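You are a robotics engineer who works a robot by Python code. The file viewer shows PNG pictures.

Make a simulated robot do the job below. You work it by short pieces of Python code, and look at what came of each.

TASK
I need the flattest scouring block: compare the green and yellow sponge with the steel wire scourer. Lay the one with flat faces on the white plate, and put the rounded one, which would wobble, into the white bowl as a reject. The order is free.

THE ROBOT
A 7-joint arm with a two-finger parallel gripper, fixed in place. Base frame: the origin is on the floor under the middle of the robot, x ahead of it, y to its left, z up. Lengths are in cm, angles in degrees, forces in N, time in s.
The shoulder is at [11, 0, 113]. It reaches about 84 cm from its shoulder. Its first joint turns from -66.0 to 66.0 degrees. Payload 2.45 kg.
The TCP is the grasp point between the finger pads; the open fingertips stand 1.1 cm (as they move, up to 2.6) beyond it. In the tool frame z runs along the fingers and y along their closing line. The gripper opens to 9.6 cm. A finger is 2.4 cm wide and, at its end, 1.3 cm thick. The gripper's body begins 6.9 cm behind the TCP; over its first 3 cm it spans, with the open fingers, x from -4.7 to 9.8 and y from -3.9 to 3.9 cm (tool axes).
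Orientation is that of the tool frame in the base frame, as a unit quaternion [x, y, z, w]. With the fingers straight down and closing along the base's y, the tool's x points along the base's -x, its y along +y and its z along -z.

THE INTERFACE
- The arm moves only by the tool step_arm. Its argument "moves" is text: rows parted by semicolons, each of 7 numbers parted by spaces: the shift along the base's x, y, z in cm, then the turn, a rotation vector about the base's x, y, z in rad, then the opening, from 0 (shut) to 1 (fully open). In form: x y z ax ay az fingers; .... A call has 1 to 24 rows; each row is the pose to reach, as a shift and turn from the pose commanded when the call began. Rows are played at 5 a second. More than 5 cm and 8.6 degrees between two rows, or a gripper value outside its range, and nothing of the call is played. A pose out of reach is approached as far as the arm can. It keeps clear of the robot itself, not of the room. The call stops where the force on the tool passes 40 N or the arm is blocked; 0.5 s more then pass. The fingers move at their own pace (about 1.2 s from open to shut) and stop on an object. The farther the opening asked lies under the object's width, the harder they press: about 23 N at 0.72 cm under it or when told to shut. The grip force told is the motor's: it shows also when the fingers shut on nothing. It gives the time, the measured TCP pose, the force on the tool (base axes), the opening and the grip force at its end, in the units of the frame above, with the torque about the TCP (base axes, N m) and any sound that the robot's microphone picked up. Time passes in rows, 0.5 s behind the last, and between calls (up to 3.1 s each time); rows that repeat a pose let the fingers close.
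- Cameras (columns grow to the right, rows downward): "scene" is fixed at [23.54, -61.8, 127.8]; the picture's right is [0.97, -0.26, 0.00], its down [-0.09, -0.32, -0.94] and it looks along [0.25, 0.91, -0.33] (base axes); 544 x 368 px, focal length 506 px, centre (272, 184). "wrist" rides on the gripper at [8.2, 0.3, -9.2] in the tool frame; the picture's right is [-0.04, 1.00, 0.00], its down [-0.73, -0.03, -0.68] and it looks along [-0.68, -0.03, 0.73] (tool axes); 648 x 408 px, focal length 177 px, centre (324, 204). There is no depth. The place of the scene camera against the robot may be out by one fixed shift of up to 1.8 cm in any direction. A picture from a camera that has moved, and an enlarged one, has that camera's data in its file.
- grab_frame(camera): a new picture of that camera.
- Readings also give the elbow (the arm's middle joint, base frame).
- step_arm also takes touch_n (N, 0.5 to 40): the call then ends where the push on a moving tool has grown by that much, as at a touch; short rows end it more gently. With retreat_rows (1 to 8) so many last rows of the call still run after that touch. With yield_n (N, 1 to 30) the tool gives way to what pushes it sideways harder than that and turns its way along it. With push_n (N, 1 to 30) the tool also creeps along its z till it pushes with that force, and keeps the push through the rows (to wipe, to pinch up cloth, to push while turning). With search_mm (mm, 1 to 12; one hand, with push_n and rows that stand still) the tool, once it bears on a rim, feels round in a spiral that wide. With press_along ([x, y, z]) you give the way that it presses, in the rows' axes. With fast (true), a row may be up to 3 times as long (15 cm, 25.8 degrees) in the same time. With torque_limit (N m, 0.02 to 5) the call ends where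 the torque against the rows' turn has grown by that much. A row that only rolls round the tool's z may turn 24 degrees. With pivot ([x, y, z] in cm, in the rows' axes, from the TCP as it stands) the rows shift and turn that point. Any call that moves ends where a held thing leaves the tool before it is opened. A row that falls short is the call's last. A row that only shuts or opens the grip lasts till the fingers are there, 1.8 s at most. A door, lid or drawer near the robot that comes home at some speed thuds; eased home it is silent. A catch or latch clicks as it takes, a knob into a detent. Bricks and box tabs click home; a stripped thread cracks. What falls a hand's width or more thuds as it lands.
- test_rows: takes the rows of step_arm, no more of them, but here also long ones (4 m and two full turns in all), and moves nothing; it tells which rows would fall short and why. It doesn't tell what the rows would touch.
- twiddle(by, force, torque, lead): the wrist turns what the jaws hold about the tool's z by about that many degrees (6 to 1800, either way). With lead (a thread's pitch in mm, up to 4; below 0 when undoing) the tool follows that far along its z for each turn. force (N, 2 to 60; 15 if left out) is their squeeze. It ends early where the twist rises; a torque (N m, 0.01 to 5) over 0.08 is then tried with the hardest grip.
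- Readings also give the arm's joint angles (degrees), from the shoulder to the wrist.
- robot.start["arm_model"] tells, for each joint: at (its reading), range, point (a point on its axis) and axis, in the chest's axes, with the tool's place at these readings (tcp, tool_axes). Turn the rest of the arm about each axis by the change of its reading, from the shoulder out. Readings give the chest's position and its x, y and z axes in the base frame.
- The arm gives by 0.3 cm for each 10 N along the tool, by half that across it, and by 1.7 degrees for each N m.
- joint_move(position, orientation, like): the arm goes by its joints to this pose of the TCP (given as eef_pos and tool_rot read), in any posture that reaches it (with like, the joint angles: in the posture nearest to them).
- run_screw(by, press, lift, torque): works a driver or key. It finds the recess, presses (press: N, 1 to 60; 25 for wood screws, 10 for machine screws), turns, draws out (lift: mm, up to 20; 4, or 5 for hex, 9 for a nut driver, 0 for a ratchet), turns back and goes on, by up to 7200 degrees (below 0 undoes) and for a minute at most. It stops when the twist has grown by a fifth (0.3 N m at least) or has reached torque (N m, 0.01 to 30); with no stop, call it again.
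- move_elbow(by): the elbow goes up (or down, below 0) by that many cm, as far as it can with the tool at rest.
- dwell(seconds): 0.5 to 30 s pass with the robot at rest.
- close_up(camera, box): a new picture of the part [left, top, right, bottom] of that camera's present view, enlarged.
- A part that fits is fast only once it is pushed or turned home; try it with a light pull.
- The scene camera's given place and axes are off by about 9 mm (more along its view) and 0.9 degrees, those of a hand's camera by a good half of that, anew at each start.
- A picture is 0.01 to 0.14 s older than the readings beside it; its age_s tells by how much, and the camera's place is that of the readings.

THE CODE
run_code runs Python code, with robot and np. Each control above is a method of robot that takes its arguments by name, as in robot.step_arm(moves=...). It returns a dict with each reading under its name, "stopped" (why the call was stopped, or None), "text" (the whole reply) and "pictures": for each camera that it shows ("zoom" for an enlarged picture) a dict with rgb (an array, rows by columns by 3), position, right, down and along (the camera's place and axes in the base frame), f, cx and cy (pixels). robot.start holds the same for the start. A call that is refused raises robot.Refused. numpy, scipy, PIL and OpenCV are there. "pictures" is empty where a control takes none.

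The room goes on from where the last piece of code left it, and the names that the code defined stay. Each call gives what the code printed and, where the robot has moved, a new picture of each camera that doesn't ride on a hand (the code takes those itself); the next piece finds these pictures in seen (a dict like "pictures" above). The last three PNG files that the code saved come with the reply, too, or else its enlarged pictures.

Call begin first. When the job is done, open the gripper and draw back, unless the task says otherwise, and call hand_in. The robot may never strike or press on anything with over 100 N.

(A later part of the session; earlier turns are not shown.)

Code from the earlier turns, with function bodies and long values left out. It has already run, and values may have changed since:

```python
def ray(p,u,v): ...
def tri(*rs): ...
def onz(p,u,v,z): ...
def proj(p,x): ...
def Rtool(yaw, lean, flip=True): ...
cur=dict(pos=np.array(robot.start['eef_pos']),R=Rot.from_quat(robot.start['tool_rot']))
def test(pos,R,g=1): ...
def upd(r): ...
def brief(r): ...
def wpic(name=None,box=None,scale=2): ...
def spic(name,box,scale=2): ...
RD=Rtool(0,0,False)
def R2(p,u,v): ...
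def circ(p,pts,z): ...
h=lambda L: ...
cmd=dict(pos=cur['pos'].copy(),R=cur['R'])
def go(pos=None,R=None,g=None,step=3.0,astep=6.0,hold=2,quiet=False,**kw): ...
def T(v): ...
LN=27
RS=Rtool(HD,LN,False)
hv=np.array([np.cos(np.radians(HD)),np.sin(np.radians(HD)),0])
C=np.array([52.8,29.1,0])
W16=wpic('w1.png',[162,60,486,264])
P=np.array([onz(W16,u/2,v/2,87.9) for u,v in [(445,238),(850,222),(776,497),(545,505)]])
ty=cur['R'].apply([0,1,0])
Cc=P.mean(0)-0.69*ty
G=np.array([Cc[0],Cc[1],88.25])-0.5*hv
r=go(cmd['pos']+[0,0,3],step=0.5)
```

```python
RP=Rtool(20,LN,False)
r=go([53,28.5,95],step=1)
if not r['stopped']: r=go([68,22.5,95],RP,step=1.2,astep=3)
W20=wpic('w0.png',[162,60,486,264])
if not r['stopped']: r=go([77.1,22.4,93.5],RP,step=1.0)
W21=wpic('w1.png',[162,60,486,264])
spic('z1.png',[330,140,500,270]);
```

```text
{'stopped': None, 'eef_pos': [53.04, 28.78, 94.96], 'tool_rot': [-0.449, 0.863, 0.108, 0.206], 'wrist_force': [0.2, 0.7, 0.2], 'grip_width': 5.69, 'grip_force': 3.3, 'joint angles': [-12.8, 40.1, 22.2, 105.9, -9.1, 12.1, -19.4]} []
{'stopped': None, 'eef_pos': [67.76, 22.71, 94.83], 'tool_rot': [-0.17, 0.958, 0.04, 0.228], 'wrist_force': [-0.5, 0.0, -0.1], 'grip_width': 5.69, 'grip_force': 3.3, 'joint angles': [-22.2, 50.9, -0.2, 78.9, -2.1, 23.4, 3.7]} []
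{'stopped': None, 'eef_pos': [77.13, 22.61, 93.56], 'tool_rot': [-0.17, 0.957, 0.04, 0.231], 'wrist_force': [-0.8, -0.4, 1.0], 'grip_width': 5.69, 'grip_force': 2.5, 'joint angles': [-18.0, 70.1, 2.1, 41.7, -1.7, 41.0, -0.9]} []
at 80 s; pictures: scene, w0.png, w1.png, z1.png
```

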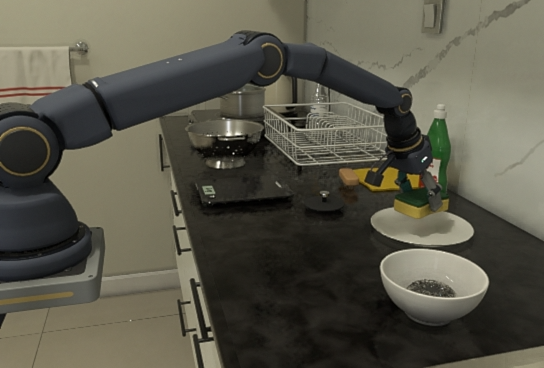

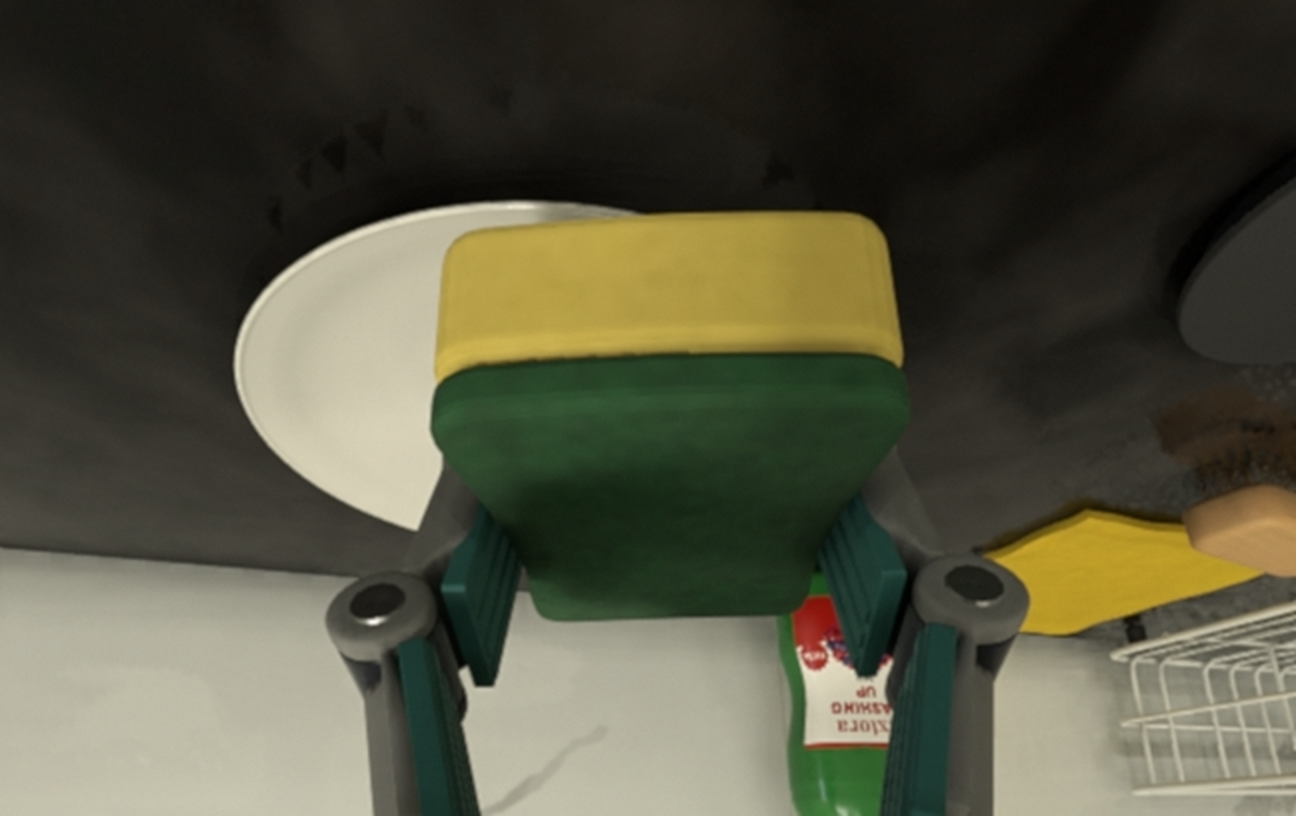

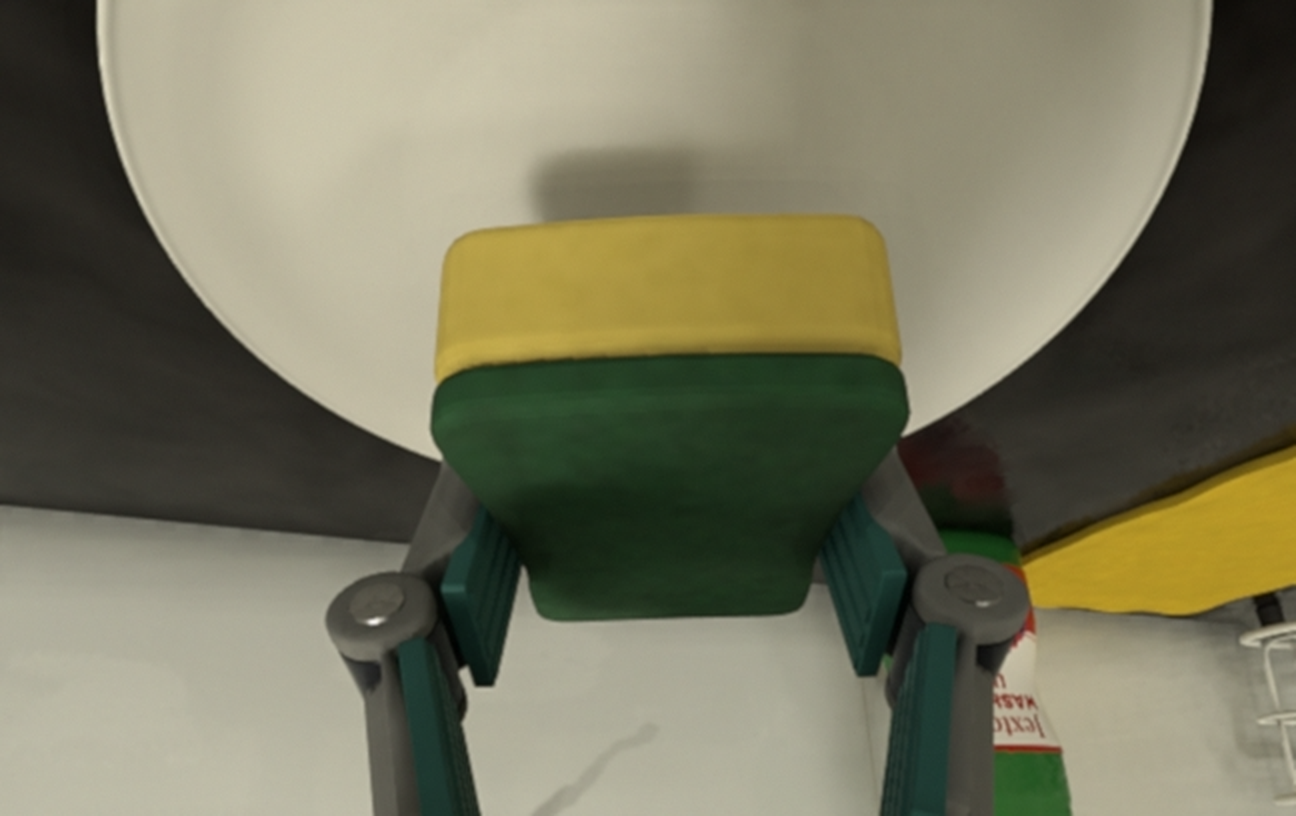

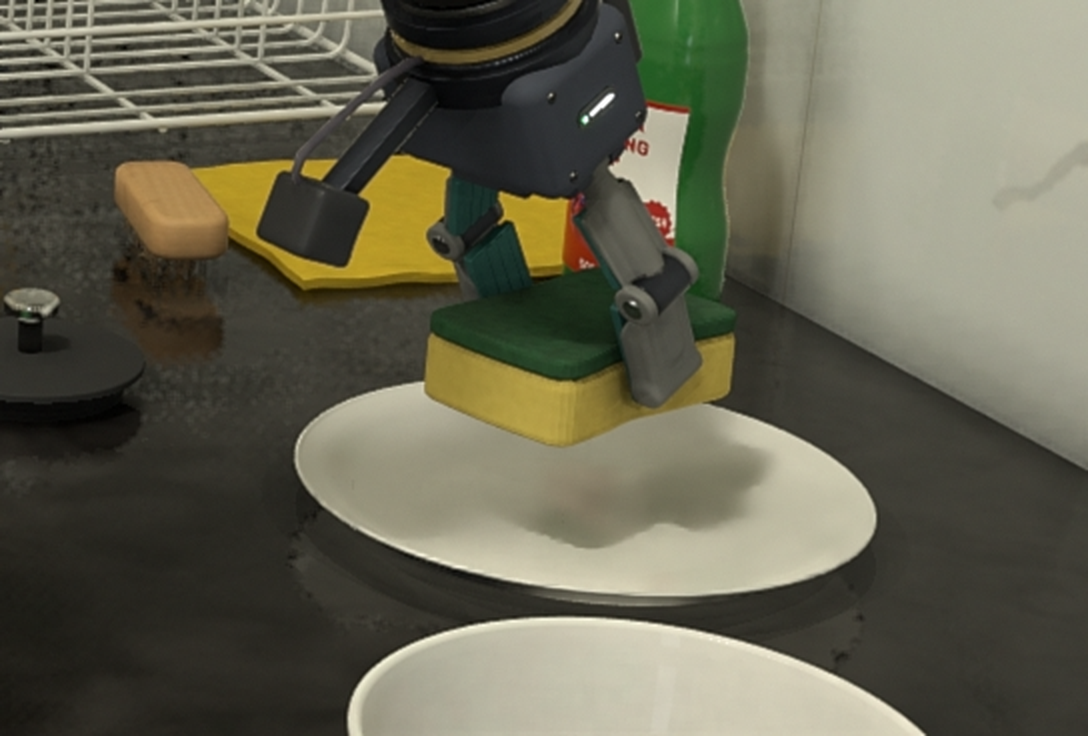

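```python
print(circ(W21,h([(97,20),(1212,20),(200,295),(1100,290),(420,455),(920,428)]),86.8))
r=go([77.1,22.3,91],step=0.6)
r=go([77.1,22.3,88.5],step=0.2,touch_n=2.0,hold=0)
r=robot.dwell(seconds=0.6);upd(r);print(r['text'])
W22=wpic('w1.png',[162,60,486,264])
spic('z1.png',[330,140,500,270]);
```

```text
(array([77.9 , 23.23]), 9.8)
{'stopped': None, 'eef_pos': [77.05, 22.42, 91.09], 'tool_rot': [-0.17, 0.957, 0.04, 0.231], 'wrist_force': [-0.5, -0.5, 0.2], 'grip_width': 5.69, 'grip_force': 3.0, 'joint angles': [-17.8, 72.5, 2.1, 41.7, -1.7, 38.7, -1.1]} []
RESYNC stopped in row 13: the force on the tool changed by as much as was asked; the commanded pose now lies on the row's line, as far along as the tool got [77.1 22.3 88.5] [76.98 22.59 88.91]
{'stopped': "stopped in row 13: the force on the tool changed by as much as was asked; the commanded pose now lies on the row's line, as far along as the tool got", 'eef_pos': [76.98, 22.59, 88.91], 'tool_rot': [-0.17, 0.957, 0.04, 0.231], 'wrist_force': [0.2, 0.3, 0.7], 'grip_width': 5.71, 'grip_force': 3.4, 'joint angles': [-17.9, 75.0, 2.1, 40.9, -1.8, 37.0, -1.0]} []
time: 84.8
eef_pos: [76.98, 22.58, 88.91]
tool_rot: [-0.17, 0.957, 0.04, 0.231]
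wrist_force: [-0.9, -0.7, 1.3]
mean force: [-0.4, -0.67, 1.46]
moment: [0.02, 0.01, -0.01]
grip_width: 5.71
grip_force: 3.2
joint angles: [-17.9, 75.0, 2.1, 40.9, -1.8, 37.0, -1.0]
elbow: [41.45, 10.08, 118.77]
chest position: [11.03, -0.01, 113.03]
chest axes: [[1.0, 0.0, 0.0], [0.0, 1.0, 0.0], [0.0, 0.0, 1.0]]
at 85 s; pictures: scene, w1.png, z1.png
```

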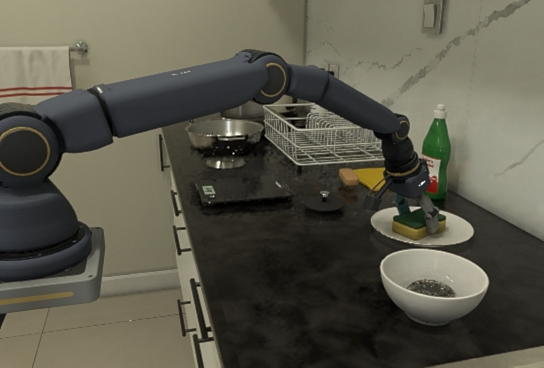

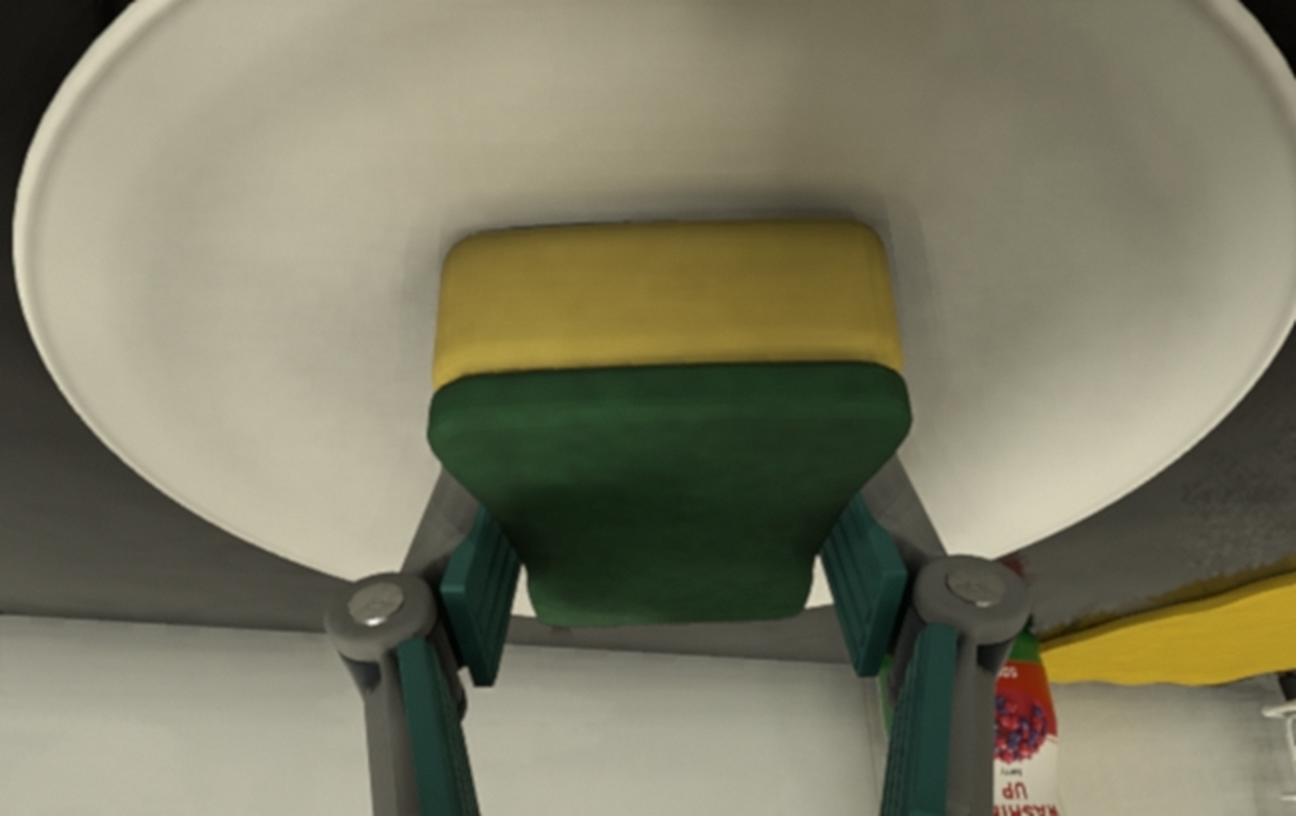

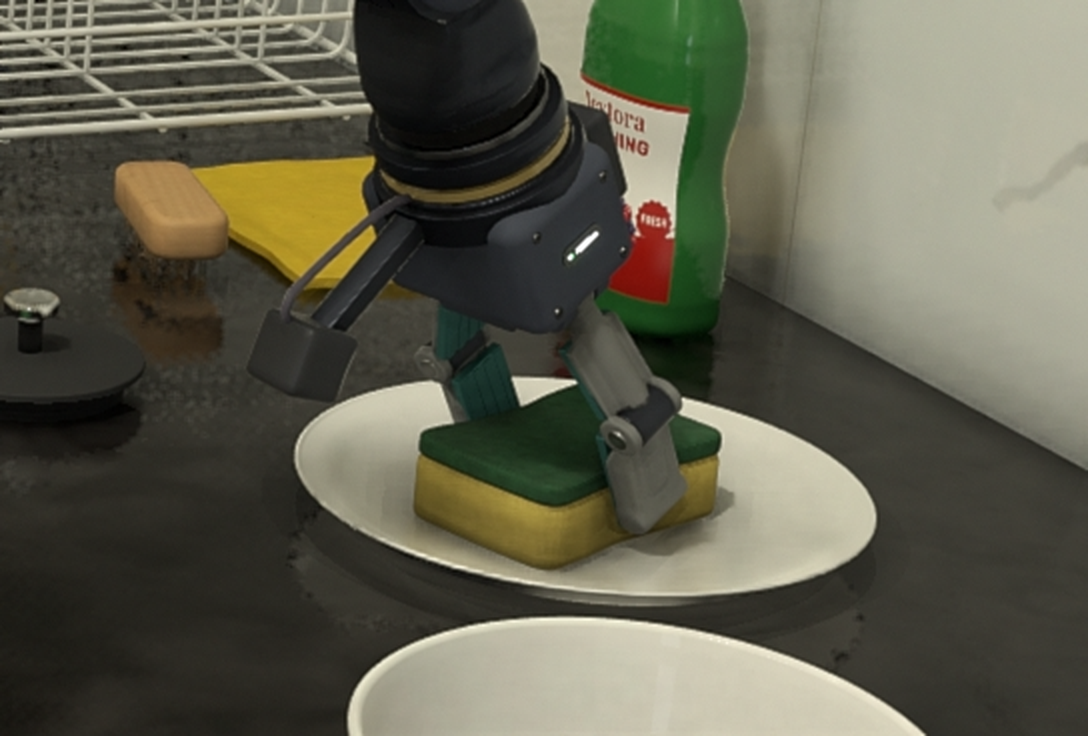

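```python
r=go(g=7.0/9.6,hold=4)
r=go(g=8.6/9.6,hold=3)
r=go(cmd['pos']+[-1.5,-0.5,5],step=0.8)
r=go([68,20,103],step=2,g=1)
r=go([52,12,112],RD,step=2.5,astep=4)
r=robot.dwell(seconds=3);upd(r);print(r['text'])
wpic('w1.png',[162,60,486,294])
spic('z1.png',[340,180,520,340]);
spic('z2.png',[150,50,480,270]);
```

```text
{'stopped': None, 'eef_pos': [77.0, 22.62, 88.91], 'tool_rot': [-0.17, 0.957, 0.04, 0.231], 'wrist_force': [0.1, -0.6, -0.1], 'grip_width': 6.99, 'grip_force': 0.1, 'joint angles': [-18.0, 75.1, 2.0, 40.5, -1.8, 37.2, -0.9]} []
{'stopped': None, 'eef_pos': [77.0, 22.62, 88.91], 'tool_rot': [-0.17, 0.957, 0.04, 0.231], 'wrist_force': [-0.3, 0.5, 0.4], 'grip_width': 8.6, 'grip_force': 0.0, 'joint angles': [-18.0, 75.1, 2.0, 40.5, -1.8, 37.2, -0.9]} []
{'stopped': None, 'eef_pos': [75.49, 21.9, 93.76], 'tool_rot': [-0.17, 0.957, 0.04, 0.231], 'wrist_force': [-0.5, -0.7, 0.4], 'grip_width': 8.6, 'grip_force': 0.0, 'joint angles': [-17.6, 65.3, 2.1, 51.4, -1.7, 36.2, -1.0]} []
{'stopped': None, 'eef_pos': [67.95, 19.88, 103.16], 'tool_rot': [-0.17, 0.957, 0.04, 0.231], 'wrist_force': [0.2, 0.5, 0.2], 'grip_width': 9.61, 'grip_force': 0.1, 'joint angles': [-17.8, 41.6, 2.0, 79.3, -1.7, 32.0, 0.1]} []
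{'stopped': None, 'eef_pos': [51.95, 11.66, 111.83], 'tool_rot': [0.002, 1.0, 0.003, -0.001], 'wrist_force': [0.0, -0.3, 1.0], 'grip_width': 9.61, 'grip_force': 0.1, 'joint angles': [-18.1, 20.8, -3.2, 91.5, 1.6, 67.7, 14.7]} []
time: 97.3
eef_pos: [51.96, 11.67, 111.82]
tool_rot: [0.001, 1.0, 0.003, -0.001]
wrist_force: [0.2, 1.6, -0.9]
mean force: [0.02, -0.03, 0.09]
moment: [0.0, -0.01, 0.03]
grip_width: 9.61
grip_force: 0.1
joint angles: [-18.1, 20.8, -3.2, 91.5, 1.6, 67.7, 14.7]
elbow: [24.56, 4.33, 142.13]
chest position: [11.03, -0.01, 113.03]
chest axes: [[1.0, 0.0, 0.0], [0.0, 1.0, 0.0], [0.0, 0.0, 1.0]]
at 97 s; pictures: scene, w1.png, z1.png, z2.png
```

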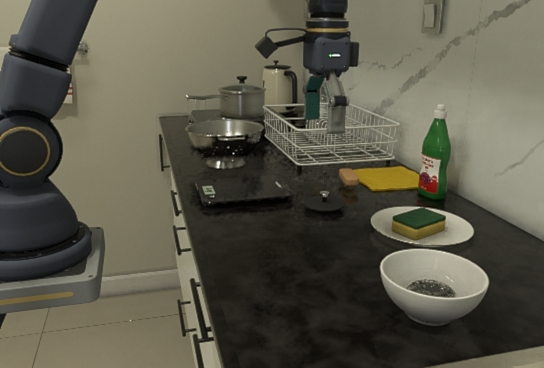

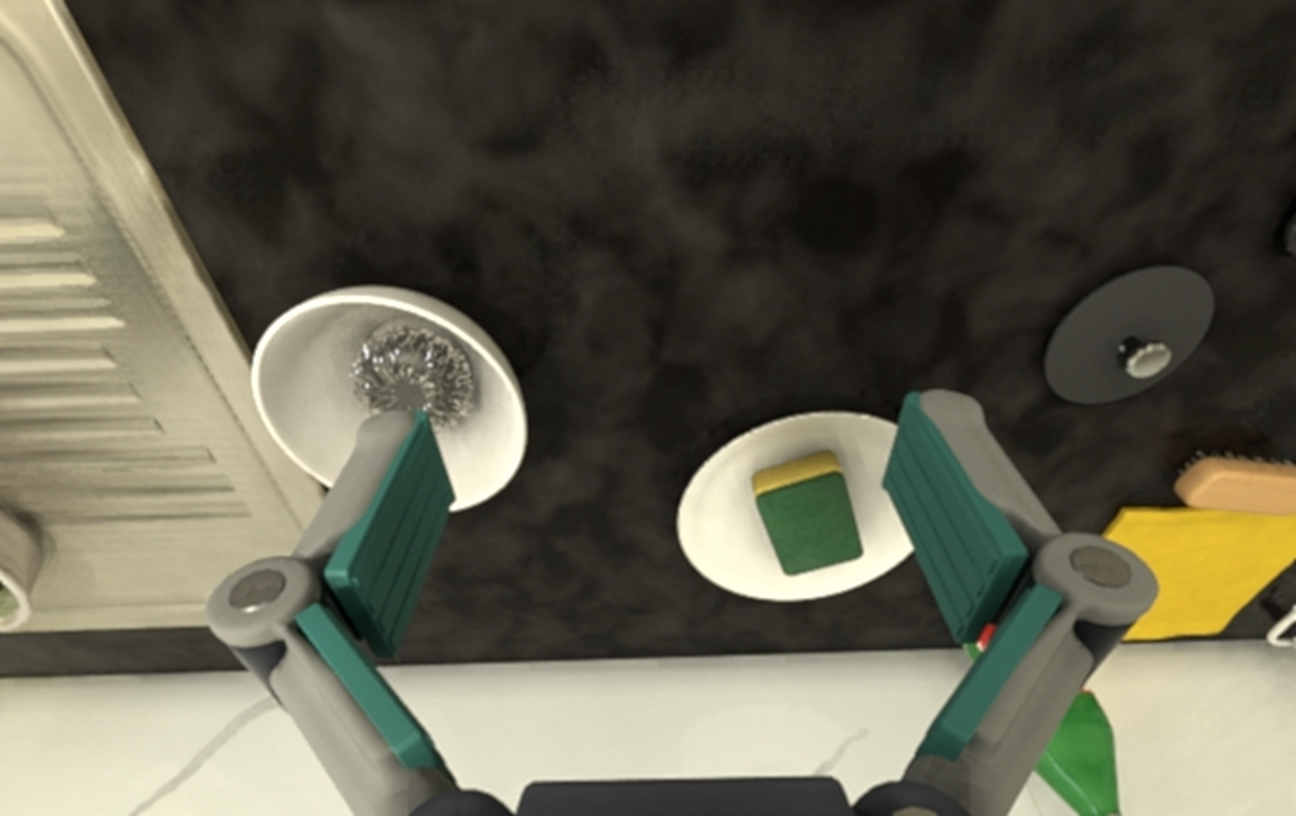

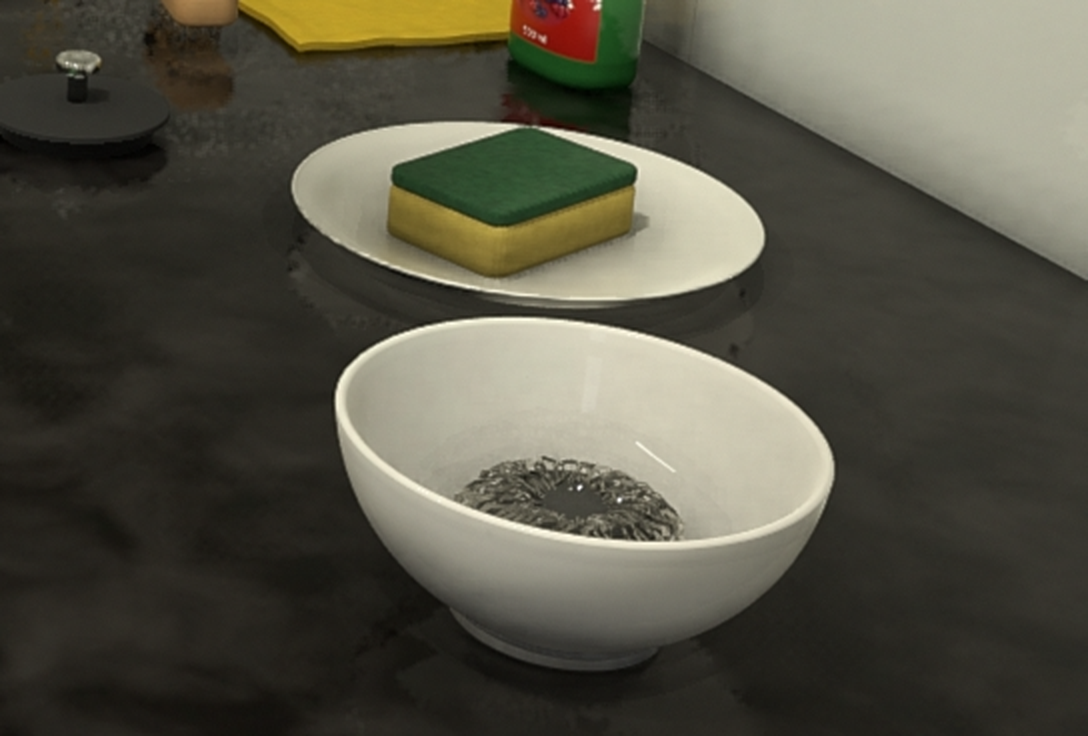

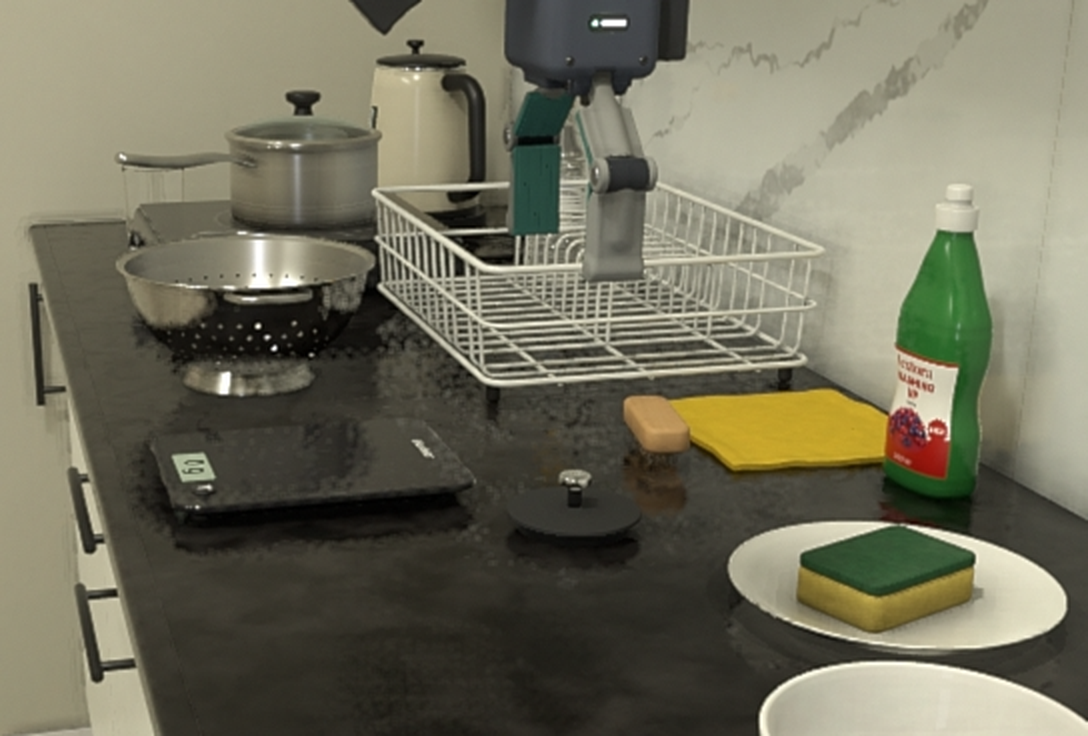

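Request:
hand_in()

```text
Handed in.
```

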